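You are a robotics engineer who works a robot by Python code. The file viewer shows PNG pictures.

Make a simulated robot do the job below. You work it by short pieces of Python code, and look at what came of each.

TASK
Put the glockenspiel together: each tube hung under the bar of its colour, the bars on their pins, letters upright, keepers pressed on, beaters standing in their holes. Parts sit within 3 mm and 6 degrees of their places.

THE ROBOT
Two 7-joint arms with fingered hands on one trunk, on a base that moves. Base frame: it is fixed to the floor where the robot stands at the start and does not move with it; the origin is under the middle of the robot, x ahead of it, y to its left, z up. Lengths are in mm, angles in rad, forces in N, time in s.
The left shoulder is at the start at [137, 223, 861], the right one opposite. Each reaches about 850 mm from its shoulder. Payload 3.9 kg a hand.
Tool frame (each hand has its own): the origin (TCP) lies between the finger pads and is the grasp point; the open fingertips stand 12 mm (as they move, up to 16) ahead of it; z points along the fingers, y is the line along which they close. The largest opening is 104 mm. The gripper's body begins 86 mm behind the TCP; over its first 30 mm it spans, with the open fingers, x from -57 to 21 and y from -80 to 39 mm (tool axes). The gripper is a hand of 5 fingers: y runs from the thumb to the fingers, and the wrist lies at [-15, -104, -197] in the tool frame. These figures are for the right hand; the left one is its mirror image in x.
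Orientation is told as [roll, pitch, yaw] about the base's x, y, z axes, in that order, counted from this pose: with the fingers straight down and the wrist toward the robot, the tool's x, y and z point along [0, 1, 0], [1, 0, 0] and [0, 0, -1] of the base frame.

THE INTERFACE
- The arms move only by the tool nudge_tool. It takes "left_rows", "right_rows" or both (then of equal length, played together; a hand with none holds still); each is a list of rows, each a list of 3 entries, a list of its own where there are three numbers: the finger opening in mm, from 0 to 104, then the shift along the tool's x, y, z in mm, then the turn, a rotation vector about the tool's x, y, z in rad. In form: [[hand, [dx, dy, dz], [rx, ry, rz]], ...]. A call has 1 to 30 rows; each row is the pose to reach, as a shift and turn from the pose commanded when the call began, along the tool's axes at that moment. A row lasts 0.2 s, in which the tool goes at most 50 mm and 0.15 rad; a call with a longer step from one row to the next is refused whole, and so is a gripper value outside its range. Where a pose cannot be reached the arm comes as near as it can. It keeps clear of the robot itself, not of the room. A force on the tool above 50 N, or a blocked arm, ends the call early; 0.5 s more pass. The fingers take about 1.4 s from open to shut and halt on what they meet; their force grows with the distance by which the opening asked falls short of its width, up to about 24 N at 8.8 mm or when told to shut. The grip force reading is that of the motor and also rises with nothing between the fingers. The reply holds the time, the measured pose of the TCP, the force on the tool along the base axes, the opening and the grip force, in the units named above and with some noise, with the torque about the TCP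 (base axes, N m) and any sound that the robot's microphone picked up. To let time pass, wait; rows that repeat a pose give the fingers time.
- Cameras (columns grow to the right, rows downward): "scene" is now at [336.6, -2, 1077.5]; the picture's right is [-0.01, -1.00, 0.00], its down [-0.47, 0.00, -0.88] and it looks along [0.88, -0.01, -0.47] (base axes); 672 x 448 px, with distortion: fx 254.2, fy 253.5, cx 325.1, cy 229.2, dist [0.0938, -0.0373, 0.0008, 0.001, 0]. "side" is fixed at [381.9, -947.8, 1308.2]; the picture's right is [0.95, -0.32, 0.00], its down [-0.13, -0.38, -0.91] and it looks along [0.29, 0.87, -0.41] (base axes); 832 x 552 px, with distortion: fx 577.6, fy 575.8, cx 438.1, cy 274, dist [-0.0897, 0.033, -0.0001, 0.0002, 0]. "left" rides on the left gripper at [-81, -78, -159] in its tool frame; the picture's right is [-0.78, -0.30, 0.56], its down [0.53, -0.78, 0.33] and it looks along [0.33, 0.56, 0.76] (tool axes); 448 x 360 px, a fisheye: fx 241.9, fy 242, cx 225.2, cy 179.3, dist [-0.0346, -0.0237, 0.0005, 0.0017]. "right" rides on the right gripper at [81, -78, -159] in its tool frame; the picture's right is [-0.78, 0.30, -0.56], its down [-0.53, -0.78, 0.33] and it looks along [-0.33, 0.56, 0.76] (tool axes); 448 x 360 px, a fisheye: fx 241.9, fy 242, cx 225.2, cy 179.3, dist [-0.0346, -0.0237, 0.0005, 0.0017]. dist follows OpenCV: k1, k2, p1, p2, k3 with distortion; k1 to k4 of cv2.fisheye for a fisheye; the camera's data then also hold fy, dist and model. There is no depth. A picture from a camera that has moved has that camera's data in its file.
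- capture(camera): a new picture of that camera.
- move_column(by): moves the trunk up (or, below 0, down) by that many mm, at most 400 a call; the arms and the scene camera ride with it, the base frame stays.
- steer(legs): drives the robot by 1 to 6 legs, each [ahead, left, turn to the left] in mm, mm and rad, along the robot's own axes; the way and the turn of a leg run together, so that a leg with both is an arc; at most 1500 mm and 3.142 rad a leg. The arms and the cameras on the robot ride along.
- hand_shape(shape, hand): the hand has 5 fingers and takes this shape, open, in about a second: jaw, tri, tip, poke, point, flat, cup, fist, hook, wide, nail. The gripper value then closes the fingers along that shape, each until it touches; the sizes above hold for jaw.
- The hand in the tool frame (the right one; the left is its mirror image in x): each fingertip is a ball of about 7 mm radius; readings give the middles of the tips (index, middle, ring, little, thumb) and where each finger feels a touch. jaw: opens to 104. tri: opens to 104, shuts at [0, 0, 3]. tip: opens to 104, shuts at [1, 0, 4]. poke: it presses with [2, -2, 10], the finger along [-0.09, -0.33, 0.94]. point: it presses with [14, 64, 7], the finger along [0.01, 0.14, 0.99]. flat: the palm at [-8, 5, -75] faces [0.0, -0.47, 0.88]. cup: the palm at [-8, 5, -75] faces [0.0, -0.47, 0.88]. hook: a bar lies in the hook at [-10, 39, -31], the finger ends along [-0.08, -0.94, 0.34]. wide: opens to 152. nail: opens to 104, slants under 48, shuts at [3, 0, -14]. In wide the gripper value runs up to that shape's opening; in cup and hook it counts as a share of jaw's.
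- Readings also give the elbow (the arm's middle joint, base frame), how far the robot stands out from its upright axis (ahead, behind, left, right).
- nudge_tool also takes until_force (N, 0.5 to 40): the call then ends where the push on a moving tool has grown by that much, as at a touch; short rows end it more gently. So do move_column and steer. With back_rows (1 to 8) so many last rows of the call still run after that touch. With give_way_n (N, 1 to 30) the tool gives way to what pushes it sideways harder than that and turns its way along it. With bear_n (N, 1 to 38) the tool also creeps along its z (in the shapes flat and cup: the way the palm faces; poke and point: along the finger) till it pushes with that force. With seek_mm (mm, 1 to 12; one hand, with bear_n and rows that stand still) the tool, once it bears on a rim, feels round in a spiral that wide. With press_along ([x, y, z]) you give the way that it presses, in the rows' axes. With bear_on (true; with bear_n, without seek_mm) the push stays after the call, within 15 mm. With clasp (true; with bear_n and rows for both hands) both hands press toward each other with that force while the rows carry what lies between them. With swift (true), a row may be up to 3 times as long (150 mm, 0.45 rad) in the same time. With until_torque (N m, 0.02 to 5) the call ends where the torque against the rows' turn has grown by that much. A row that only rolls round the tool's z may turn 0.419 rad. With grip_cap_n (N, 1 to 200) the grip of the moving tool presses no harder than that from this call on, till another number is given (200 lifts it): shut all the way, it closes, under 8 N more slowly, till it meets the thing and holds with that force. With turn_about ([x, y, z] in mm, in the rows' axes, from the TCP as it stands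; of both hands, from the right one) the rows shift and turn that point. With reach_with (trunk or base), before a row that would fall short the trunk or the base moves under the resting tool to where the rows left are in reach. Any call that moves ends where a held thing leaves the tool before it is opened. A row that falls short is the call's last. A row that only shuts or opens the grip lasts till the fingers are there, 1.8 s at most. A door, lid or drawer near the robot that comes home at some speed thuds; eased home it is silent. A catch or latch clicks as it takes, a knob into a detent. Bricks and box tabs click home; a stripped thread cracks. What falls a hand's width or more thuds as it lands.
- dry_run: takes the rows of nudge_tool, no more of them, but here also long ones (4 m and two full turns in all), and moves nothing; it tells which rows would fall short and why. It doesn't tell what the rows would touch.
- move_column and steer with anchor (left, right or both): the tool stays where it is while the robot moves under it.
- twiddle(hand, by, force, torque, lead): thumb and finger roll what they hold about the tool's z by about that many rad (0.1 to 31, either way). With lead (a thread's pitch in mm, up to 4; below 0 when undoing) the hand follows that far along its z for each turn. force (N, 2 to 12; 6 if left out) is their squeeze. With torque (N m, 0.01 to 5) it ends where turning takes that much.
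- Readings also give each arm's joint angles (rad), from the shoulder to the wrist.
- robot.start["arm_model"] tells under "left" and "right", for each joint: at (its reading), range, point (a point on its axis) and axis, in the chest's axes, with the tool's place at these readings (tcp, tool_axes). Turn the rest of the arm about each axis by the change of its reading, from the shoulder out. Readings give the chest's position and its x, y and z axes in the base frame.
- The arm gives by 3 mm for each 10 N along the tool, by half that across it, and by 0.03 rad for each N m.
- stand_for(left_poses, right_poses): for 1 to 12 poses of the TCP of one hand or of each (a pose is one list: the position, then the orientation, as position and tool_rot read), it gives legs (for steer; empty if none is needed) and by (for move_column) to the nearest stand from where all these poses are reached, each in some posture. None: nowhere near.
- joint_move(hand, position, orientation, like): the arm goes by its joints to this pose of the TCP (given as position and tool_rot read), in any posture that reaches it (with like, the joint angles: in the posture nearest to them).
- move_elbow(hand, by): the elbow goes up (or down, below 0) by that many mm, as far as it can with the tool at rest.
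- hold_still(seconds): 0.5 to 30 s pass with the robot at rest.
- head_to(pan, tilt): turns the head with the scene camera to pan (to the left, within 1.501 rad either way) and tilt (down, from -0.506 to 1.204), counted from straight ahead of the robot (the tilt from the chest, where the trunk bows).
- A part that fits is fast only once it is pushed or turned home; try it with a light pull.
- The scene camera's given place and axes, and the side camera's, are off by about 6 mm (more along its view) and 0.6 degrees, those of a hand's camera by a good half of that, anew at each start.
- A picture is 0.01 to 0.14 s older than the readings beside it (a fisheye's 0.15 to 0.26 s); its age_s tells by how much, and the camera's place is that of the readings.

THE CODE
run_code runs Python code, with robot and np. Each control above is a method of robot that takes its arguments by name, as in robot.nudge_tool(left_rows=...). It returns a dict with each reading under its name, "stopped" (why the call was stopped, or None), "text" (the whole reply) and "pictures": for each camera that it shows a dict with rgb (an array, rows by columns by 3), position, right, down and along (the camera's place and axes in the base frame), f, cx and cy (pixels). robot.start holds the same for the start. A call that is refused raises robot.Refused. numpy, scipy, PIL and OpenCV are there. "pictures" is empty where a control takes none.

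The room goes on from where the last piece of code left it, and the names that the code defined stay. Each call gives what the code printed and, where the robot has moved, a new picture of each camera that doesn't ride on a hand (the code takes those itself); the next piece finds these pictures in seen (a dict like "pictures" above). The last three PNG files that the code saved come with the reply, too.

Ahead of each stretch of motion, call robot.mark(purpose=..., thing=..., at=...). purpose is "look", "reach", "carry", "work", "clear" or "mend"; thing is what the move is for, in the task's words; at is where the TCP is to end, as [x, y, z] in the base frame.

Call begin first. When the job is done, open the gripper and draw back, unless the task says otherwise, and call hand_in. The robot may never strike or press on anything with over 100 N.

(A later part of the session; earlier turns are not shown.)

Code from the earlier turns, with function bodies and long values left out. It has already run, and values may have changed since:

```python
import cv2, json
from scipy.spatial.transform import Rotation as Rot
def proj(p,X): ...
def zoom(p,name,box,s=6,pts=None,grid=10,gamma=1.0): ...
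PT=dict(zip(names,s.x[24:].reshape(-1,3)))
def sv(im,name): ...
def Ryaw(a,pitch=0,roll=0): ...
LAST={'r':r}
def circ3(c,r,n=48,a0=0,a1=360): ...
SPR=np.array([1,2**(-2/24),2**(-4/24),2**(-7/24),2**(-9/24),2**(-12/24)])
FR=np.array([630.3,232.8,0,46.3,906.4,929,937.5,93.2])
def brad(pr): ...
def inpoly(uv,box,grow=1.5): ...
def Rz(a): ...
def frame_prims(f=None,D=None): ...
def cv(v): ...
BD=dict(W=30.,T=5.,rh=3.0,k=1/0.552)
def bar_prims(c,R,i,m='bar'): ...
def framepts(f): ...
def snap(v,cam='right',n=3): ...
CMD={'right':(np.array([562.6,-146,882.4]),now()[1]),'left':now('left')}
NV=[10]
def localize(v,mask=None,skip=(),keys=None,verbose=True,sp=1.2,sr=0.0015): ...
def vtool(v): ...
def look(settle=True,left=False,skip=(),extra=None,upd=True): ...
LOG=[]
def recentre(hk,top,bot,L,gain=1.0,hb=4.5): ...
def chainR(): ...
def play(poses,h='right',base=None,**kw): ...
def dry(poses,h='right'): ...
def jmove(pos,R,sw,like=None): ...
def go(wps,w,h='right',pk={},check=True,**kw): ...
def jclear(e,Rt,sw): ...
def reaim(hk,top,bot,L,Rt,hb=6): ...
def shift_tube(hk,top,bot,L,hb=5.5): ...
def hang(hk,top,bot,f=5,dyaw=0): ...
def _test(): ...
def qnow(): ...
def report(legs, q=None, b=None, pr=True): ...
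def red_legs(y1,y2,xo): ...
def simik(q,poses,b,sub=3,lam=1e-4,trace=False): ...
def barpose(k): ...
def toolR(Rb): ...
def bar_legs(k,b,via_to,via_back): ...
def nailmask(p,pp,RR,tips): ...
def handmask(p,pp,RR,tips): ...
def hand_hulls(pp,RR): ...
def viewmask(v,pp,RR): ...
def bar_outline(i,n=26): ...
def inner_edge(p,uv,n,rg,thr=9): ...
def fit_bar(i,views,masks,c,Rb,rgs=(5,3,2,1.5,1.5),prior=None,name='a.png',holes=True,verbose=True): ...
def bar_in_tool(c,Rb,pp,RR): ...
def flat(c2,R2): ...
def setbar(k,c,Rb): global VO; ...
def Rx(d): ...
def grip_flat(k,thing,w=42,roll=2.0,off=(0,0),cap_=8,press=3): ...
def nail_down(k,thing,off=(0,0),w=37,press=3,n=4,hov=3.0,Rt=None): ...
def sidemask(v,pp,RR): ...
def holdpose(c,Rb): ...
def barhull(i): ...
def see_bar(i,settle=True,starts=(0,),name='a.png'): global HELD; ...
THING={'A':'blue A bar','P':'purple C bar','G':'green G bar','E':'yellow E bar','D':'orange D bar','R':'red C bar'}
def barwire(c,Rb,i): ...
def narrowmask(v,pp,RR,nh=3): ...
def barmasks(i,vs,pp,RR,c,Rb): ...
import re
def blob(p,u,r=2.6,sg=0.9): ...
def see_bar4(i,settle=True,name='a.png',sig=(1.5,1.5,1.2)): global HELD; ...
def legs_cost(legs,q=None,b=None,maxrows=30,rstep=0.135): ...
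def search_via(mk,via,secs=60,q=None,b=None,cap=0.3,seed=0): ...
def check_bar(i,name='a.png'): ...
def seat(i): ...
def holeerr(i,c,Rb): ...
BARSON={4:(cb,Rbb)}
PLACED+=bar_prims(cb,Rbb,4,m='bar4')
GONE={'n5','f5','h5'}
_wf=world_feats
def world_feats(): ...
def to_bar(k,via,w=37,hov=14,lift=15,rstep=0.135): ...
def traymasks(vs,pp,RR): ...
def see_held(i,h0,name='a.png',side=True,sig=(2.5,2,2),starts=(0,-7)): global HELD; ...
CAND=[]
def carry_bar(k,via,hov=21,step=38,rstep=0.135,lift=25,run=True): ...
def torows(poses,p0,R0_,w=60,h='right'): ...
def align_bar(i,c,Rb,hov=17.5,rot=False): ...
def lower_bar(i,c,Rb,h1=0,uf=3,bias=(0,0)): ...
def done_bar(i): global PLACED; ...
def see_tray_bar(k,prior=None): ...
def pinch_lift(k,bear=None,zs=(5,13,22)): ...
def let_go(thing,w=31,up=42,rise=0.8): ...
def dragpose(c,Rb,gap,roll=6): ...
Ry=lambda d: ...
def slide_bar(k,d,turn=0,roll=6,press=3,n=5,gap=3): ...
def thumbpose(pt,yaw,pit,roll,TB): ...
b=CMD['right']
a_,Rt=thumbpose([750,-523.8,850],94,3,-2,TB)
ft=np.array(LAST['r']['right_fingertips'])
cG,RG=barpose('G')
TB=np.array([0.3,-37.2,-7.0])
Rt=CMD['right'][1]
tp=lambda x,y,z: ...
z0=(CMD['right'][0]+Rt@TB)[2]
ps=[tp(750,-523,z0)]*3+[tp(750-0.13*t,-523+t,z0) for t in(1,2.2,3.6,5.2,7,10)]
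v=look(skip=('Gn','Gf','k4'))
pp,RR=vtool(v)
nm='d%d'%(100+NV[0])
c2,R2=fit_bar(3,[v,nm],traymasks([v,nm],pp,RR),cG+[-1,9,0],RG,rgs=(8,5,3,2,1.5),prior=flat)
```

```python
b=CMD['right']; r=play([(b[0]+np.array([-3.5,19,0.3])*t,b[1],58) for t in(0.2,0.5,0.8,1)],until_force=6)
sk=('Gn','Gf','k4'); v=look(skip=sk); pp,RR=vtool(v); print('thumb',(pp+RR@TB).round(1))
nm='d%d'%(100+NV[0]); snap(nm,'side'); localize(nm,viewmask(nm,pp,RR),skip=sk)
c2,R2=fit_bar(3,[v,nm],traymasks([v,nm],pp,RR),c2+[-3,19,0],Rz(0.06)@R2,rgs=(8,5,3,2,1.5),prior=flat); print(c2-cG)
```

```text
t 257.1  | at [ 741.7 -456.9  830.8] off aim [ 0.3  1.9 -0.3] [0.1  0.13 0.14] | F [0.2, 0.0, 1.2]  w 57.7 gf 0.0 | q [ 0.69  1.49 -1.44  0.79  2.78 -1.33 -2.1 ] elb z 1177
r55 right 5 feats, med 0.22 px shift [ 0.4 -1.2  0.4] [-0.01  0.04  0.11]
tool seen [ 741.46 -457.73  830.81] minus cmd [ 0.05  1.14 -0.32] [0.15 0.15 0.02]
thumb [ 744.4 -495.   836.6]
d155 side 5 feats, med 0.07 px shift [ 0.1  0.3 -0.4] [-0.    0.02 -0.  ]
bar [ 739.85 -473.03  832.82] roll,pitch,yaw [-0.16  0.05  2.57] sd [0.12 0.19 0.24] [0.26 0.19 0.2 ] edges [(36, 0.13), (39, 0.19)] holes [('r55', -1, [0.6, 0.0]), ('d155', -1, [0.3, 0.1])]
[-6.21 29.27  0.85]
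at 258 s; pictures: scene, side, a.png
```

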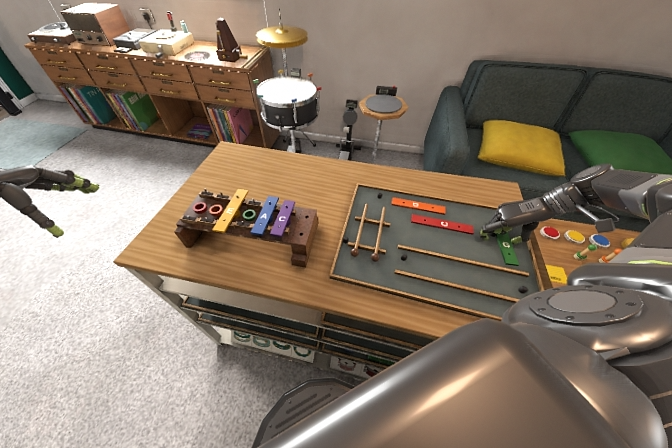

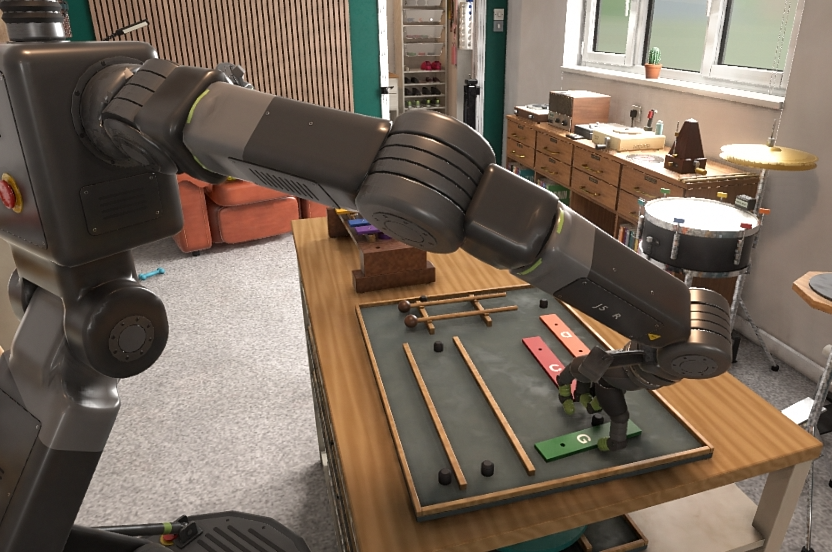

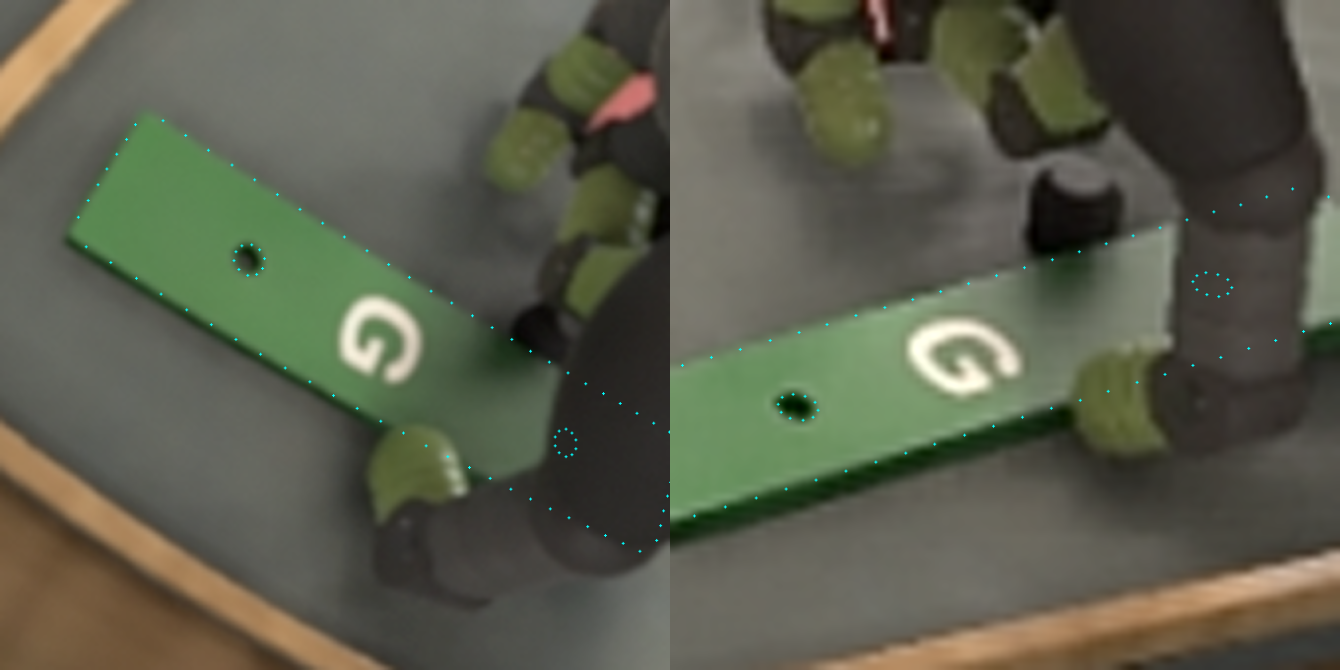

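```python
setbar('G',c2,R2); cG,RG=barpose('G'); PT['k4']=PT['k4']+[-1.5,9,0]
MID=np.array([2.5,-0.5,-14.3])
def nails_on(k,Rt=None,w=37,press=3,via=(0.5,),hov=3.0,n=4):
    c,Rb=barpose(k); Rt=toolR(Rb) if Rt is None else Rt; b=CMD['right']; a=c+[0,0,1.8+hov]-Rt@MID
    robot.mark(purpose='reach',thing=THING[k],at=(a-[0,0,hov]).round(1).tolist())
    ps=[(np.r_[a[:2],a[2]+(b[0][2]-a[2])*t],Rt,w) for t in via]+[(a,Rt,w)]
    d=dry(ps+[(a-[0,0,5],Rt,w)]); assert d.startswith('every'),d
    play(ps,until_force=5); r=play([(CMD['right'][0],CMD['right'][1],w)]*n,bear_n=press); print(r['right_fingertips']); return r
b=CMD['right']; Rt=Ryaw(93.5)@Ry(3)
robot.mark(purpose='reach',thing=THING['G'],at=(cG-[0,0,12.5]).round(1).tolist())
a_=cG+[0,0,1.8]-Rt@MID
play([(b[0]+[0,-9,1.5],b[1],58),(np.r_[a_[:2],b[0][2]+1],Rt,37),(np.r_[a_[:2],b[0][2]-2],Rt,37)])
r=nails_on('G',Rt,via=())
v=look(skip=('k4',),upd=False); pp,RR=vtool(v); ft=np.array(LAST['r']['right_fingertips']); print('balls',(pp+ft[[0,4]]@RR.T).round(1),'bar in tool',(RR.T@(cG-pp)).round(1)); zoom(cv(v)[1],'a.png',(130,110,330,290),5)
```

```text
t 258.6  | at [ 743.  -473.7  828.2] off aim [ 1.5 -1.3 -0.6] [-0.1  -0.04 -0.15] | F [0.5, 0.6, -0.5]  w 42.7 gf 5.0 | q [ 0.67  1.49 -1.44  0.75  2.77 -1.33 -2.11] elb z 1179
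t 259.4  | at [ 743.8 -473.9  824.2] off aim [ 2.3 -1.5  1. ] [-0.06 -0.24 -0.16] | F [-1.1, -0.3, 0.6]  w 37.1 gf 0.0 | q [ 0.66  1.48 -1.44  0.74  2.78 -1.33 -2.12] elb z 1175
t 260.4  | at [ 742.9 -473.4  820.3] off aim [ 1.4 -1.  -2.9] [-0.08 -0.21 -0.21] | F [1.0, 0.3, 0.9] [0.01, 0.18, 0.52] w 37.7 gf 0.0 | q [ 0.66  1.47 -1.45  0.73  2.79 -1.33 -2.13] elb z 1174
    ['right_touch: [[5.0, 21.7, -6.9], -, -, -, -]']
[[2.0, 25.5, -13.6], [-8.8, -3.9, -46.4], [-24.6, -7.3, -55.7], [-36.1, -8.4, -62.6], [1.3, -26.0, -16.9]]
r56 right 6 feats, med 0.18 px shift [-0.5 -1.2  0. ] [ 0.01 -0.08  0.03]
tool seen [ 742.52 -473.82  820.37] minus cmd [-0.41 -0.38  0.06] [-0.03  0.11  0.04]
balls [[ 739.8 -448.9  835.3]
 [ 744.1 -499.4  835.4]] bar in tool [  3.2   0.9 -12.3]
at 261 s; pictures: scene, side, a.png
```

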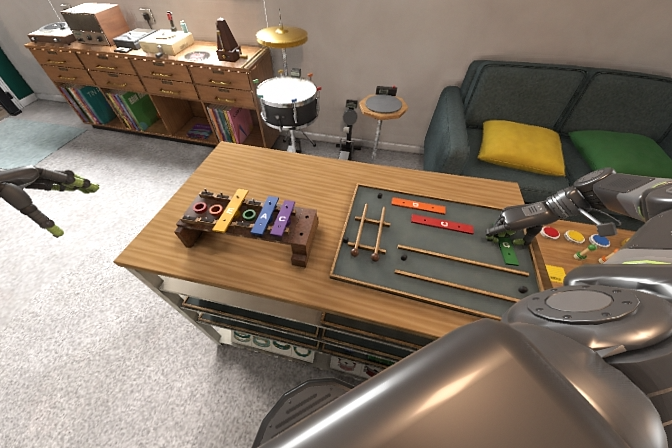

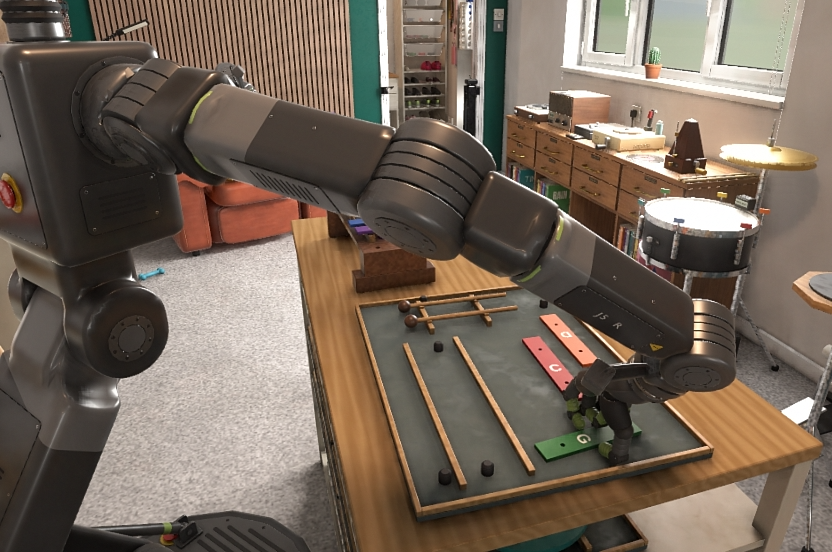

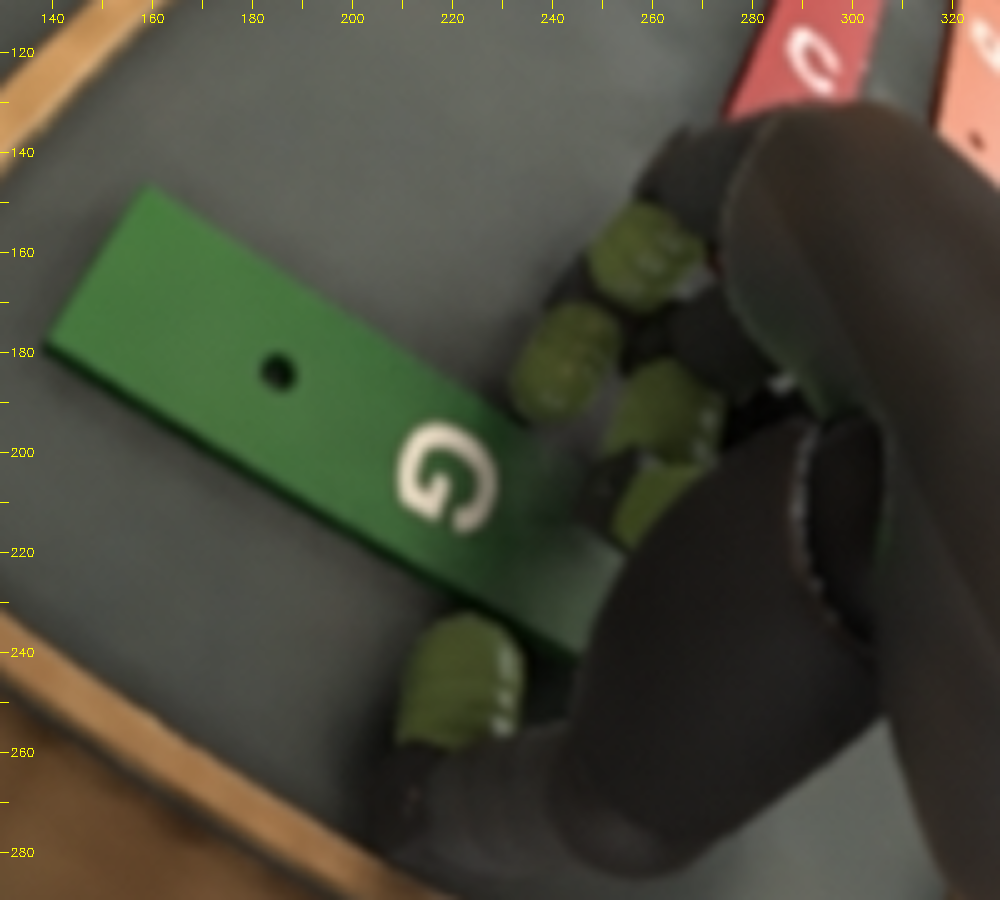

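```python
CMD['right']=(pp,RR)
h0=pinch_lift('G',bear=4,zs=(6,14,22)); see_held(3,h0,starts=(0,-7))
```

```text
t 262.1  | at [ 742.8 -473.9  819.8] off aim [ 0.3 -0.1 -0.6] [ 0.03 -0.08 -0.01] | F [-0.1, -0.4, 4.2] [0.08, 0.79, 3.24] w 27.1 gf 8.9 | q [ 0.65  1.46 -1.45  0.72  2.79 -1.33 -2.13] elb z 1171
    ['right_touch: [[0.9, 14.4, -9.8], -, -, -, [-0.3, -16.7, -9.6]]']
[[3.1, 20.1, -13.6], [-8.8, -3.7, -49.5], [-25.3, -6.7, -58.4], [-36.0, -8.2, -66.0], [2.5, -22.0, -16.0]]
t 263.2  | at [ 743.8 -473.7  841.7] off aim [ 1.   0.3 -0.1] [ 0.01  0.07 -0.09] | F [-0.5, 0.1, -0.4]  w 24.4 gf 7.8 | q [ 0.68  1.52 -1.42  0.79  2.75 -1.33 -2.09] elb z 1187
    ['right_touch: [[1.2, 15.5, -10.6], -, -, -, [0.4, -15.1, -9.1]]']
[[3.1, 19.0, -12.8], [-8.8, -4.0, -58.4], [-25.4, -5.2, -65.0], [-35.8, -6.5, -70.4], [2.0, -20.7, -15.3]]
r57 right 5 feats, med 0.28 px shift [-0.  -0.3  0.3] [0.05 0.03 0.01]
tool seen [ 742.74 -473.91  841.19] minus cmd [-0.04  0.01 -0.6 ] [ 0.08  0.11 -0.08]
bar [ 739.87 -475.26  853.25] roll,pitch,yaw [ 1.   -6.13  2.99] sd [0.14 0.43 0.67] [0.54 0.73 0.47] edges [(28, 0.14), (29, 0.18)] holes [('r57', -1, [0.4, -0.0]), ('d157', -1, [0.3, -0.0])]
in hand (array([  3.55,  -1.18, -11.89]), array([ 1.02, -9.05, -0.26]))
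bar [ 739.88 -475.28  853.25] roll,pitch,yaw [ 0.94 -6.16  2.96] sd [0.14 0.43 0.68] [0.54 0.74 0.47] edges [(28, 0.15), (29, 0.12)] holes [('r57', -1, [0.4, -0.0]), ('d157', -1, [0.4, -0.0])]
in hand (array([  3.54,  -1.2 , -11.9 ]), array([ 0.96, -9.08, -0.29]))
at 264 s; pictures: scene, side, a.png, b.png
```

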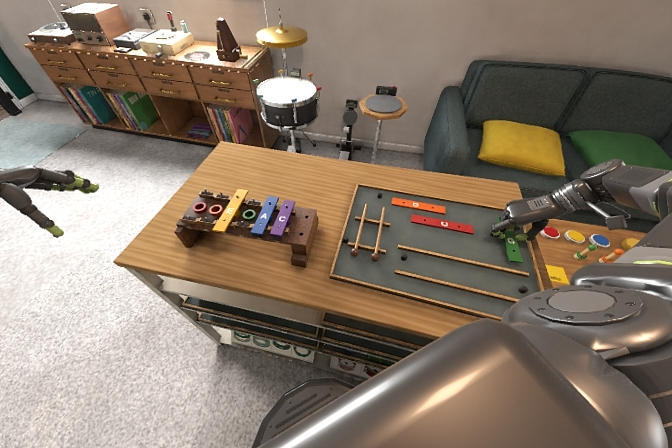

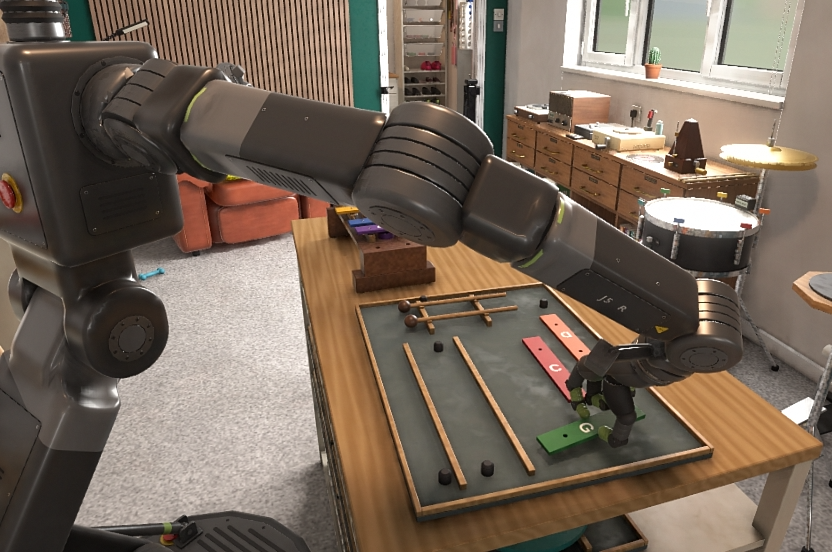

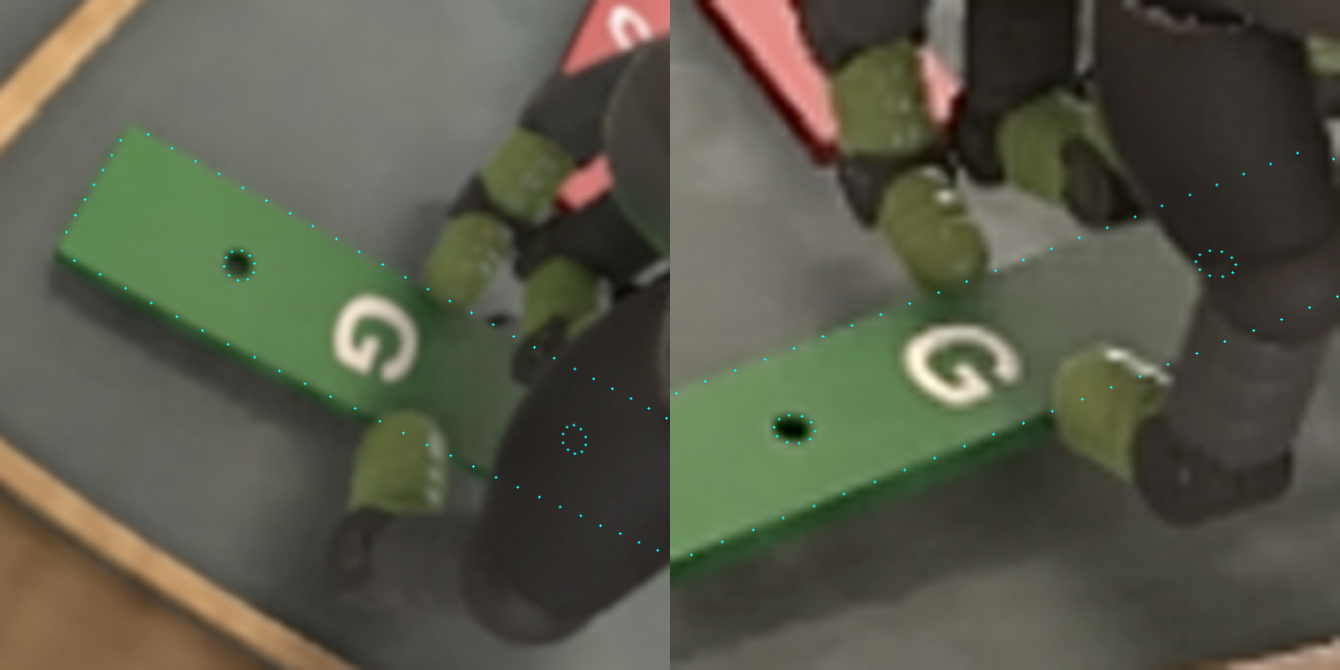

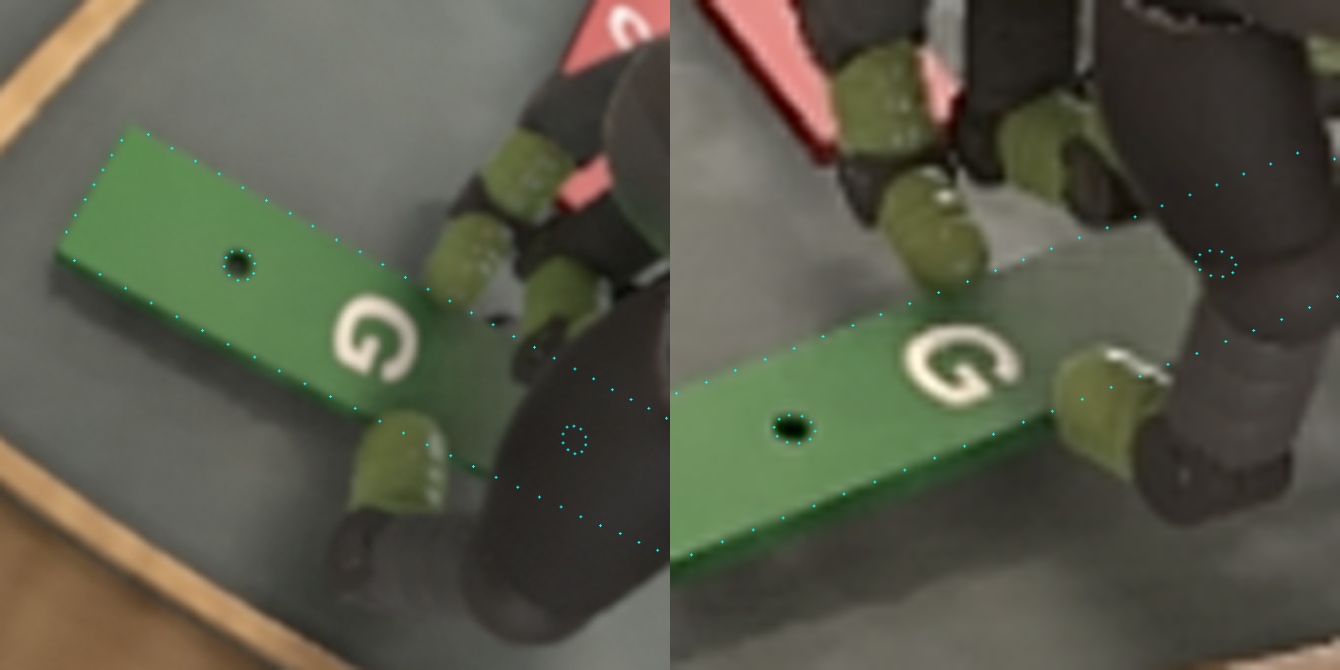

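```python
r=carry_bar('G',[(735,-410,905,91),(660,-20,975,90)],hov=22)
cb,Rbb=see_bar4(3)
```

```text
G        rows 21 err 0.1 margin 0.14 (j5) maxstep 0.19 elbow z 1120..1224 end 1120 q [ 1.24  0.44 -1.24  1.21  1.51 -1.04 -0.23]
23 every row is in reach
t 269.6  | at [633.3 217.9 935.2] off aim [0.5 1.5 0.8] [ 0.12 -0.3   0.08] | F [-1.1, 0.0, -0.5]  w 24.2 gf 7.9 | q [ 1.24  0.45 -1.22  1.24  1.48 -1.05 -0.21] elb z 1116
    ['right_touch: [[-0.2, 14.4, -9.6], -, -, -, [-0.1, -16.0, -6.9]]']
r58 right 3 feats, med 0.11 px shift [ 0.8 -1.6  2.3] [ 0.01  0.04 -0.01]
tool seen [634.14 216.82 936.6 ] minus cmd [1.34 0.44 2.15] [ 0.12 -0.3   0.05]
l58 left 7 feats, med 0.09 px shift [-0.6  0.3 -0.2] [-0.01 -0.02  0.01]
bar [634.2  214.11 950.51] roll,pitch,yaw [-1.57 -0.83  0.45] sd [0.15 0.33 0.54] [0.62 0.65 0.46] edges [(29, 0.25), (12, 0.22), (18, 0.8), (26, 0.41)] holes [('s158', -1, [0.4, 0.9]), ('d158', -1, [-0.8, -1.4])]
head blobs [(1, array([-1.24,  0.92]))]
in hand (array([  2.08,  -2.92, -13.71]), array([-0.67, -9.58, -0.25]))
near [ 3.1  -1.46 25.19] far [ 3.09 -1.38 26.3 ]
at 270 s; pictures: scene, side, a.png
```

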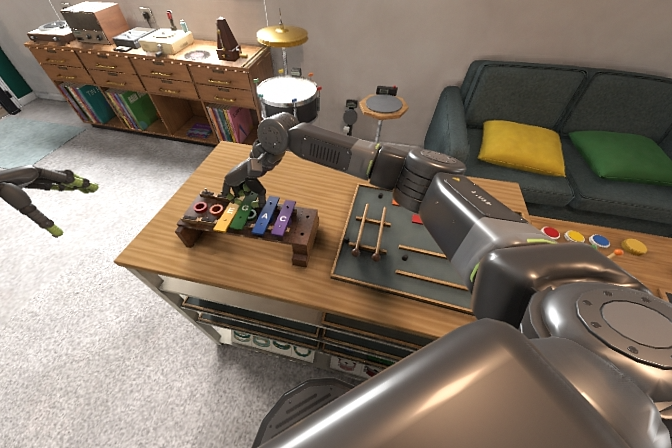

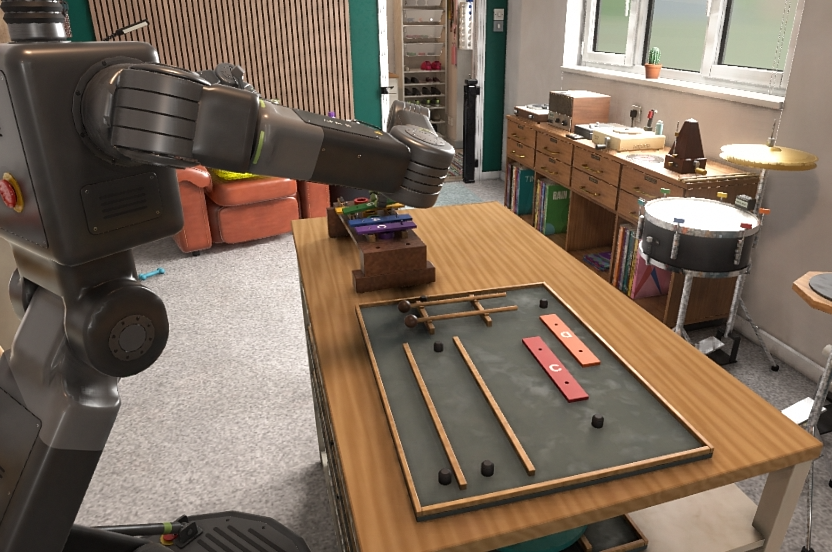

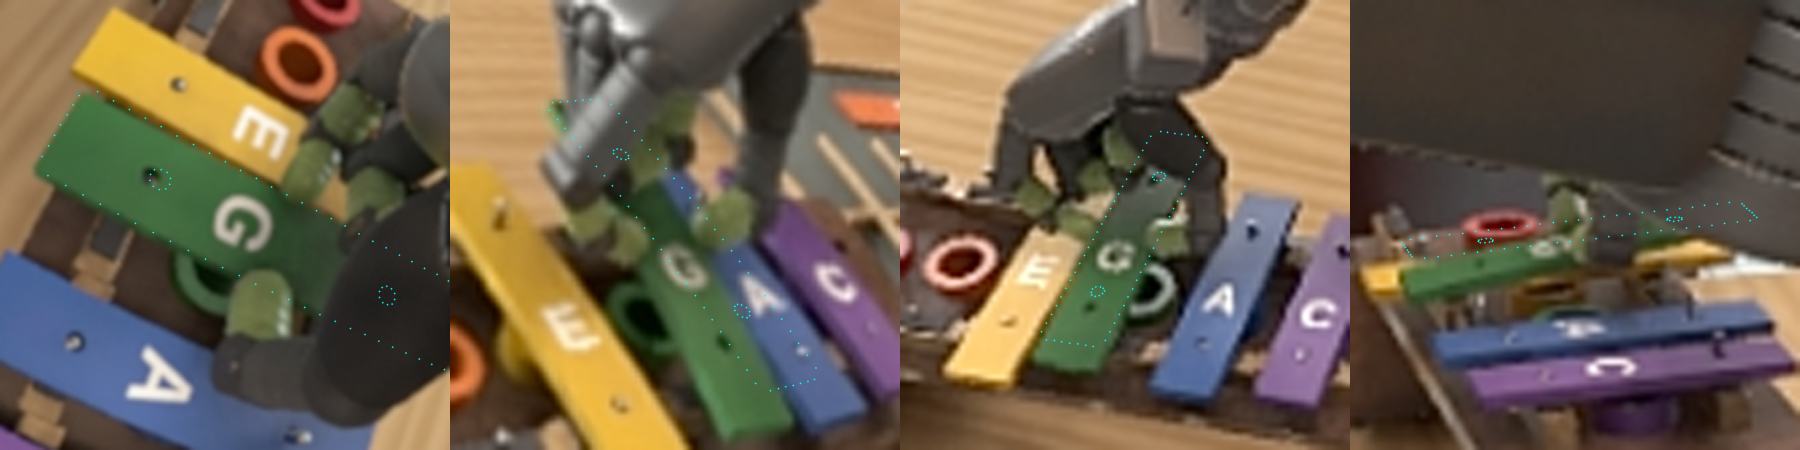

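```python
def flatbar(c,Rb): return np.array([c[0],c[1],924.65]),Rz(Rot.from_matrix(Rb).as_euler('xyz')[2])
TUBEP=PLACED[:12]; EXTRA=[]
def rebuild():
    global PLACED
    PLACED=TUBEP+sum([bar_prims(*flatbar(*BARSON[i]),i,m='bar%d'%i) for i in BARSON],[])+EXTRA
    for i in BARSON:
        c,Rb=flatbar(*BARSON[i]); Lh=FR[7]*SPR[i]*BD['k']/2; s=FR[7]*SPR[i]/2
        for nm,x,y in(('a',-Lh,15),('b',-Lh,-15),('c',Lh,15),('d',Lh,-15)): PT['c%d%s'%(i+1,nm)]=c+Rb@[x,y,0]
def world_feats():
    F={k:v for k,v in _wf().items() if k not in GONE}; PR=frame_prims()+PLACED
    for i in BARSON:
        for nm in 'abcd':
            k='c%d%s'%(i+1,nm); F[k]=(PT[k],np.vstack([circ3(PT[k]+[0,0,z],6,10) for z in(0,-5)]),PR)
    return F
_fp=framepts
def framepts(f): return {**_fp(f),**{k:PT[k] for k in PT if re.fullmatch(r'c\d[abcd]',k)}}
rebuild()
vs=LAST['vs']; print(vs)
pp,RR=vtool(vs[0]); HELD=CAND[-2]; big=lambda pp,RR:[np.array([pp+RR@[x,y,z] for x in(-75,78) for y in(-20,20) for z in(-35,18)])]
for v in vs:
    cam,p=cv(v); M=viewmask(v,pp,RR); H,W=M.shape
    for hull in big(pp,RR): M|=inpoly(proj(p,hull),np.array([0,0,W,H]),1)
    localize(v,M,keys=set(framepts(FR)) if cam=='left' else None)
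pp,RR=vtool(vs[0]); print(pp)
h0=CAND[-2]; pri=lambda c2,R2:(RR.T@(c2-pp)-h0[0])/[1.5,1.5,1.5]
for j,dp in enumerate((-7,-11)):
    c=pp+RR@h0[0]; Rb=RR@h0[1]@Ry(dp)
    c,Rb=fit_bar(3,vs,barmasks(3,vs,pp,RR,c,Rb),c,Rb,rgs=(4,3,2,1.5,1.5),prior=pri,name='ab'[j]+'.png'); print(bar_in_tool(c,Rb,pp,RR)); holeerr(3,c,Rb)
```

```text
['r58', 'l58', 's158', 'd158']
r58 right 8 feats, med 0.14 px shift [ 0.7 -1.1  1.8] [ 0.    0.07 -0.04]
l58 left 13 feats, med 0.14 px shift [-1.2  0.5  0.8] [-0.04 -0.04  0.03]
s158 scene 16 feats, med 0.15 px shift [-0.4 -0.9  0.2] [ 0.04 -0.01  0.03]
d158 side 17 feats, med 0.12 px shift [-0.4  0.3 -1.7] [0.09 0.05 0.05]
[634.15 217.31 936.12]
bar [631.71 217.49 945.22] roll,pitch,yaw [ 3.07 -9.21 -1.99] sd [0.16 0.26 0.43] [0.56 0.55 0.32] edges [(30, 0.11), (25, 0.2), (30, 0.6), (28, 0.3)] holes [('r58', -1, [-0.5, -0.7]), ('l58', -1, [-0.2, -0.2]), ('s158', -1, [0.2, -0.1])]
(array([ 3.79,  0.07, -8.63]), array([  4.39, -17.88,  -2.93]))
near [ 1.86  3.91 14.39] far [ 0.83  0.77 26.67]
bar [631.76 217.47 945.26] roll,pitch,yaw [ 3.04 -9.2  -1.99] sd [0.17 0.26 0.44] [0.56 0.55 0.32] edges [(30, 0.11), (25, 0.16), (30, 0.6), (28, 0.28)] holes [('r58', -1, [-0.4, -0.6]), ('l58', -1, [-0.2, -0.2]), ('s158', -1, [0.2, -0.1]), ('d158', -1, [-0.3, 0.3])]
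(array([ 3.74,  0.04, -8.67]), array([  4.36, -17.87,  -2.93]))
near [ 1.91  3.89 14.43] far [ 0.88  0.74 26.7 ]
at 270 s; pictures: a.png, b.png
```

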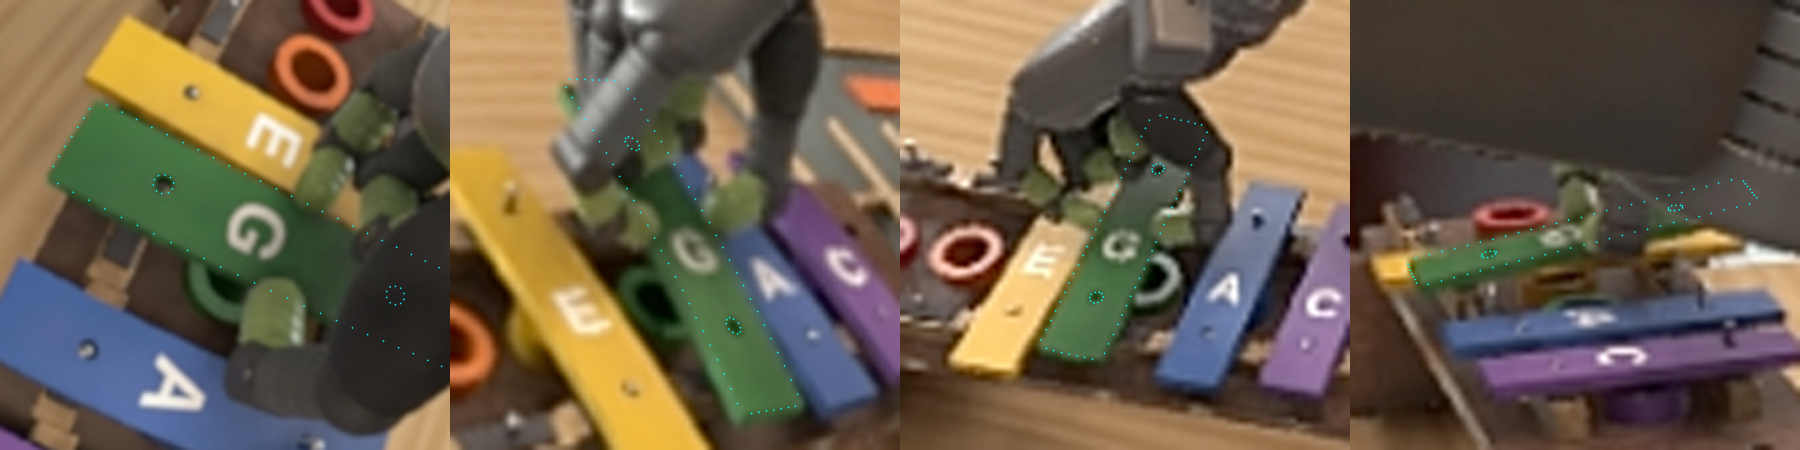

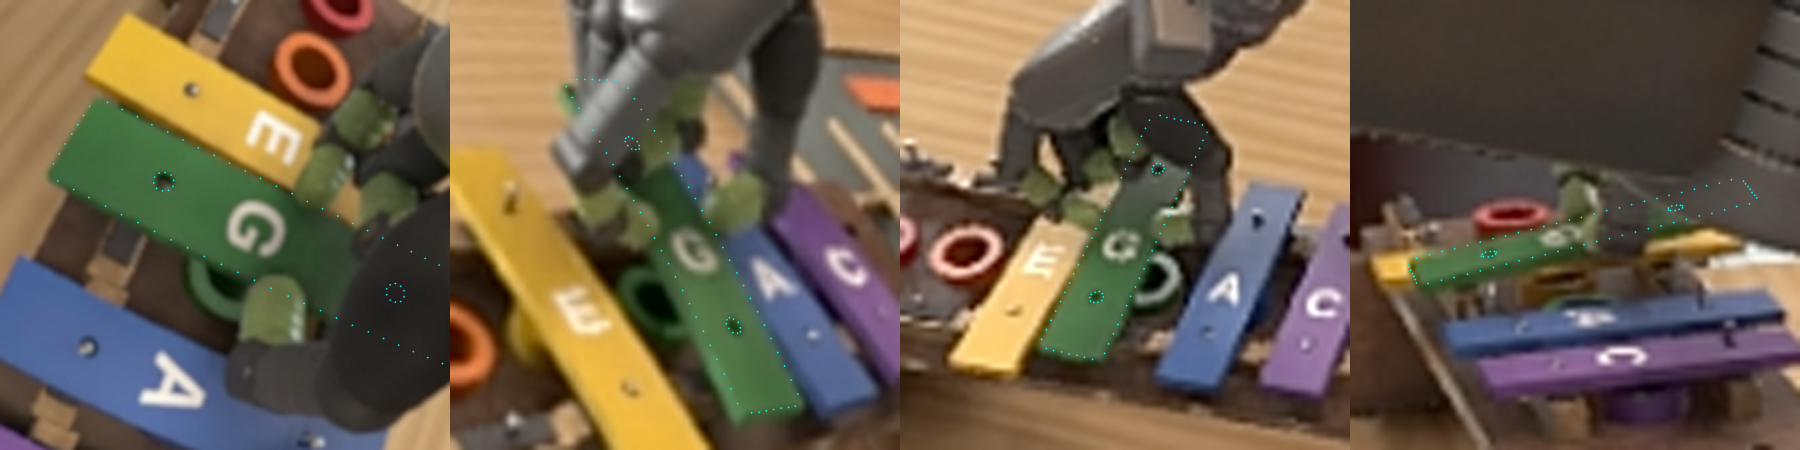

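```python
HELD=(RR.T@(c-pp),RR.T@Rb); CMD['right']=(pp,RR)
def over_pins(i,c,Rb,hn,hf,keeproll=True):
    s,Rs=seat(i); L=FR[7]*SPR[i]; pit=-np.degrees(np.arcsin((hf-hn)/L)); roll=Rot.from_matrix(Rb).as_euler('xyz',degrees=True)[0] if keeproll else 0
    Rn=Rs@Ry(pit)@Rot.from_euler('x',roll,degrees=True).as_matrix()
    return holdpose(s+[0,0,(hn+hf)/2-BD['T']]+Rn@[0,0,BD['T']],Rn)
a_,Rt=over_pins(3,c,Rb,11.5,19.5); print(a_-pp)
play([(a_,Rt,0)]); cb,Rbb=see_bar4(3)
```

```text
[-1.62 -2.25 -5.15]
t 270.7  | at [631.5 216.1 930.3] off aim [-1.   1.1 -0.7] [-0.34  0.05  0.03] | F [-0.4, 0.1, -0.7]  w 24.1 gf 7.7 | q [ 1.22  0.43 -1.19  1.18  1.56 -1.09 -0.31] elb z 1110
    ['right_touch: [[-0.5, 14.2, -8.2], -, -, -, [-0.8, -15.9, -6.4]]']
r59 right 12 feats, med 0.18 px shift [ 0.6 -1.9  1.2] [ 0.02  0.05 -0.06]
tool seen [631.36 214.67 931.1 ] minus cmd [-1.17 -0.39  0.12] [-0.3  -0.08  0.16]
l59 left 13 feats, med 0.17 px shift [-1.   1.2  1. ] [ 0.01 -0.06  0.14]
bar [629.88 214.4  939.88] roll,pitch,yaw [ 2.99 -6.02  2.14] sd [0.15 0.23 0.38] [0.57 0.48 0.31] edges [(30, 0.21), (22, 0.25), (29, 0.2), (27, 0.11)] holes [('r59', -1, [0.2, -0.2]), ('l59', -1, [-0.2, -0.3]), ('s159', -1, [0.2, 0.3]), ('d159', -1, [-0.2, 0.2])]
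head blobs [(-1, array([-0.06, -0.18])), (1, array([0.17, 0.2 ]))]
in hand (array([ 3.27, -0.34, -8.28]), array([  4.28, -17.86,  -1.3 ]))
near [-0.55 -1.88 11.12] far [-1.02  0.46 19.16]
at 271 s; pictures: scene, side, a.png
```

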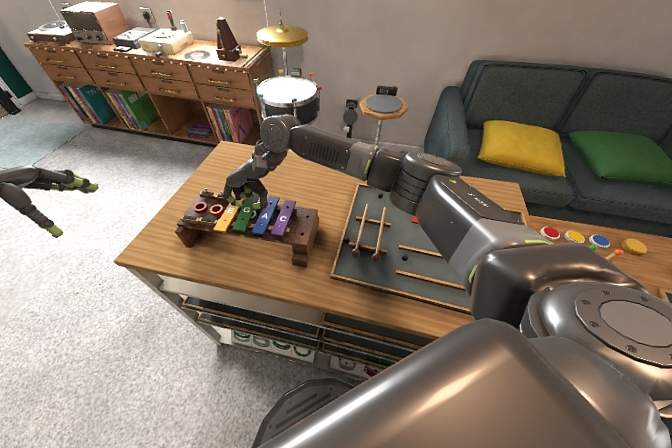

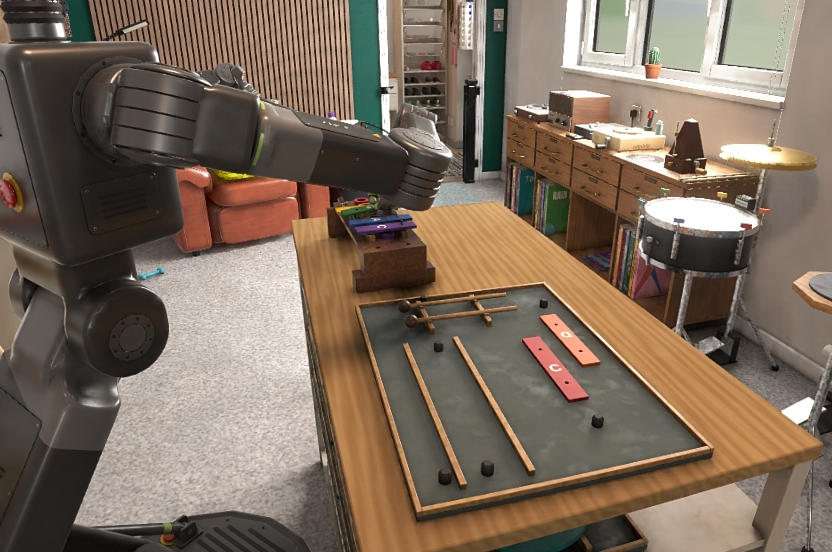

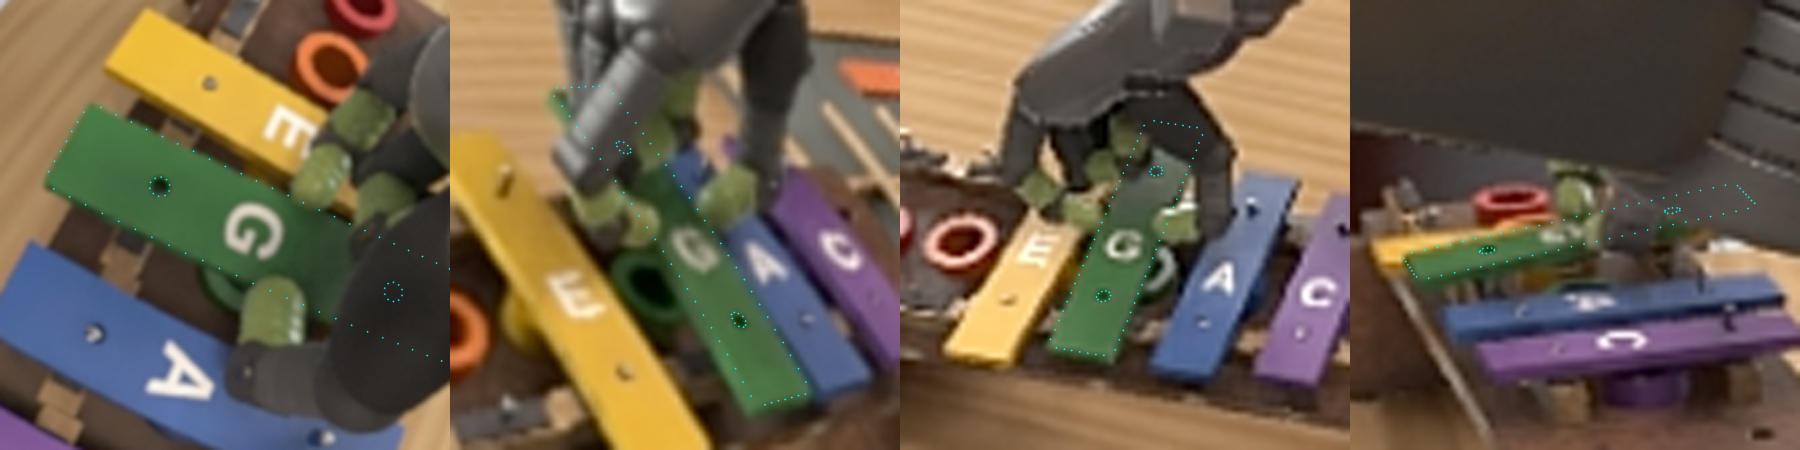

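```python
p1,p2=cv('r58')[1],cv('r59')[1]
im=[cv2.resize(np.ascontiguousarray(p['rgb'][130:270,125:285]).astype(np.uint8),None,fx=5,fy=5,interpolation=cv2.INTER_CUBIC) for p in(p1,p2)]
sv(np.hstack(im),'a.png')
for v in('r58','r59'):
    p=cv(v)[1]; pp_,RR_=vtool(v); u=proj(p,pp_+RR_@(HELD[0]+HELD[1]@[-38.5,0,0]))[0]; print(v,u,blob(p,u,r=5.5,sg=1.5)[0] if 0 else '')
    g=p['rgb'].astype(float)[:,:,1]; x0,y0=np.round(u).astype(int); pa=g[y0-6:y0+7,x0-6:x0+7]; w_=np.clip(np.median(pa)*0.8-pa,0,None); yy,xx=np.mgrid[-6:7,-6:7]; print('  hole',x0+(w_*xx).sum()/w_.sum(),y0+(w_*yy).sum()/w_.sum())
```

```text
r58 [178.71 191.92] 
  hole 179.42535787321063 189.57464212678937
r59 [178.72 191.92] 
  hole 179.06063268892794 191.7785588752197
at 271 s; pictures: a.png
```

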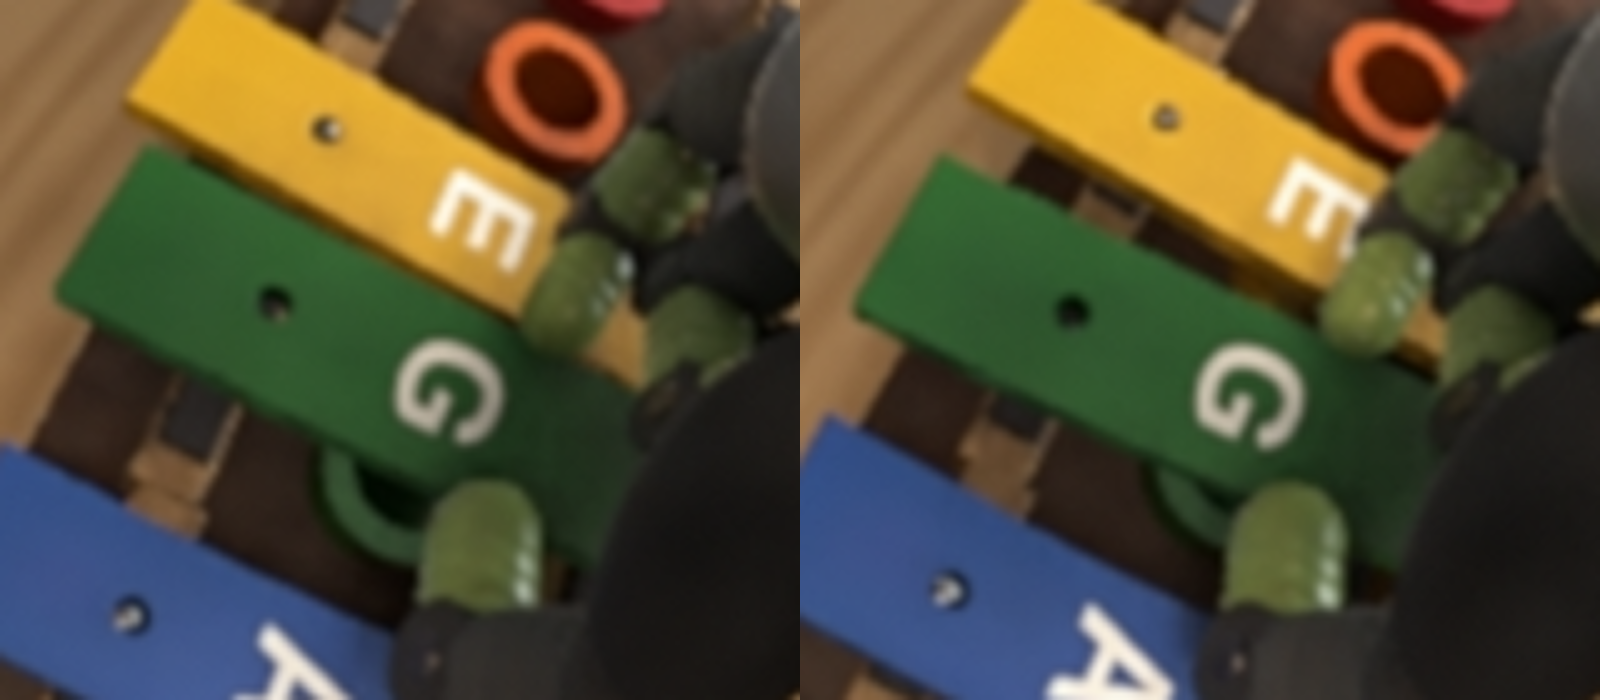

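```python
a_,Rt=over_pins(3,cb,Rbb,11.0,19.0); a_=a_+[-0.3,0,0]; print(a_-CMD['right'][0])
play([(a_,Rt,0)]+[(a_-[0,0,z],Rt,0) for z in(2,5,8,11,13)],until_force=2.5)
HELD=(HELD[0],HELD[1]@Ry(2)); cb,Rbb=see_bar4(3)
```

```text
[ 0.48  0.68 -0.14]
t 272.8  | at [632.  214.8 917.8] off aim [ 0.2 -0.6 -0.1] [ 0.27  0.13 -0.13] | F [0.0, 0.3, 0.0]  w 24.2 gf 7.9 | q [ 1.2   0.44 -1.19  1.19  1.54 -1.06 -0.28] elb z 1107
    ['right_touch: [[-1.2, 14.3, -8.9], -, -, -, [-0.8, -16.3, -7.4]]']
r60 right 10 feats, med 0.14 px shift [ 0.1 -1.   1.1] [ 0.01 -0.02 -0.08]
tool seen [632.22 214.13 917.94] minus cmd [ 0.38 -1.22 -0.02] [ 0.24  0.13 -0.09]
l60 left 13 feats, med 0.14 px shift [-0.8  1.1  0.8] [-0.03 -0.06  0.08]
bar [631.12 213.8  926.93] roll,pitch,yaw [ 3.09 -1.77  0.2 ] sd [0.14 0.24 0.43] [0.57 0.54 0.31] edges [(32, 0.17), (23, 0.29), (29, 0.2), (25, 0.2)] holes []
head blobs [(1, array([0.96, 0.57]))]
in hand (array([ 2.96, -0.43, -8.56]), array([  4.13, -13.77,  -1.29]))
near [ 0.12 -1.2   0.98] far [ 0.08 -1.44  3.35]
at 273 s; pictures: scene, side, a.png
```

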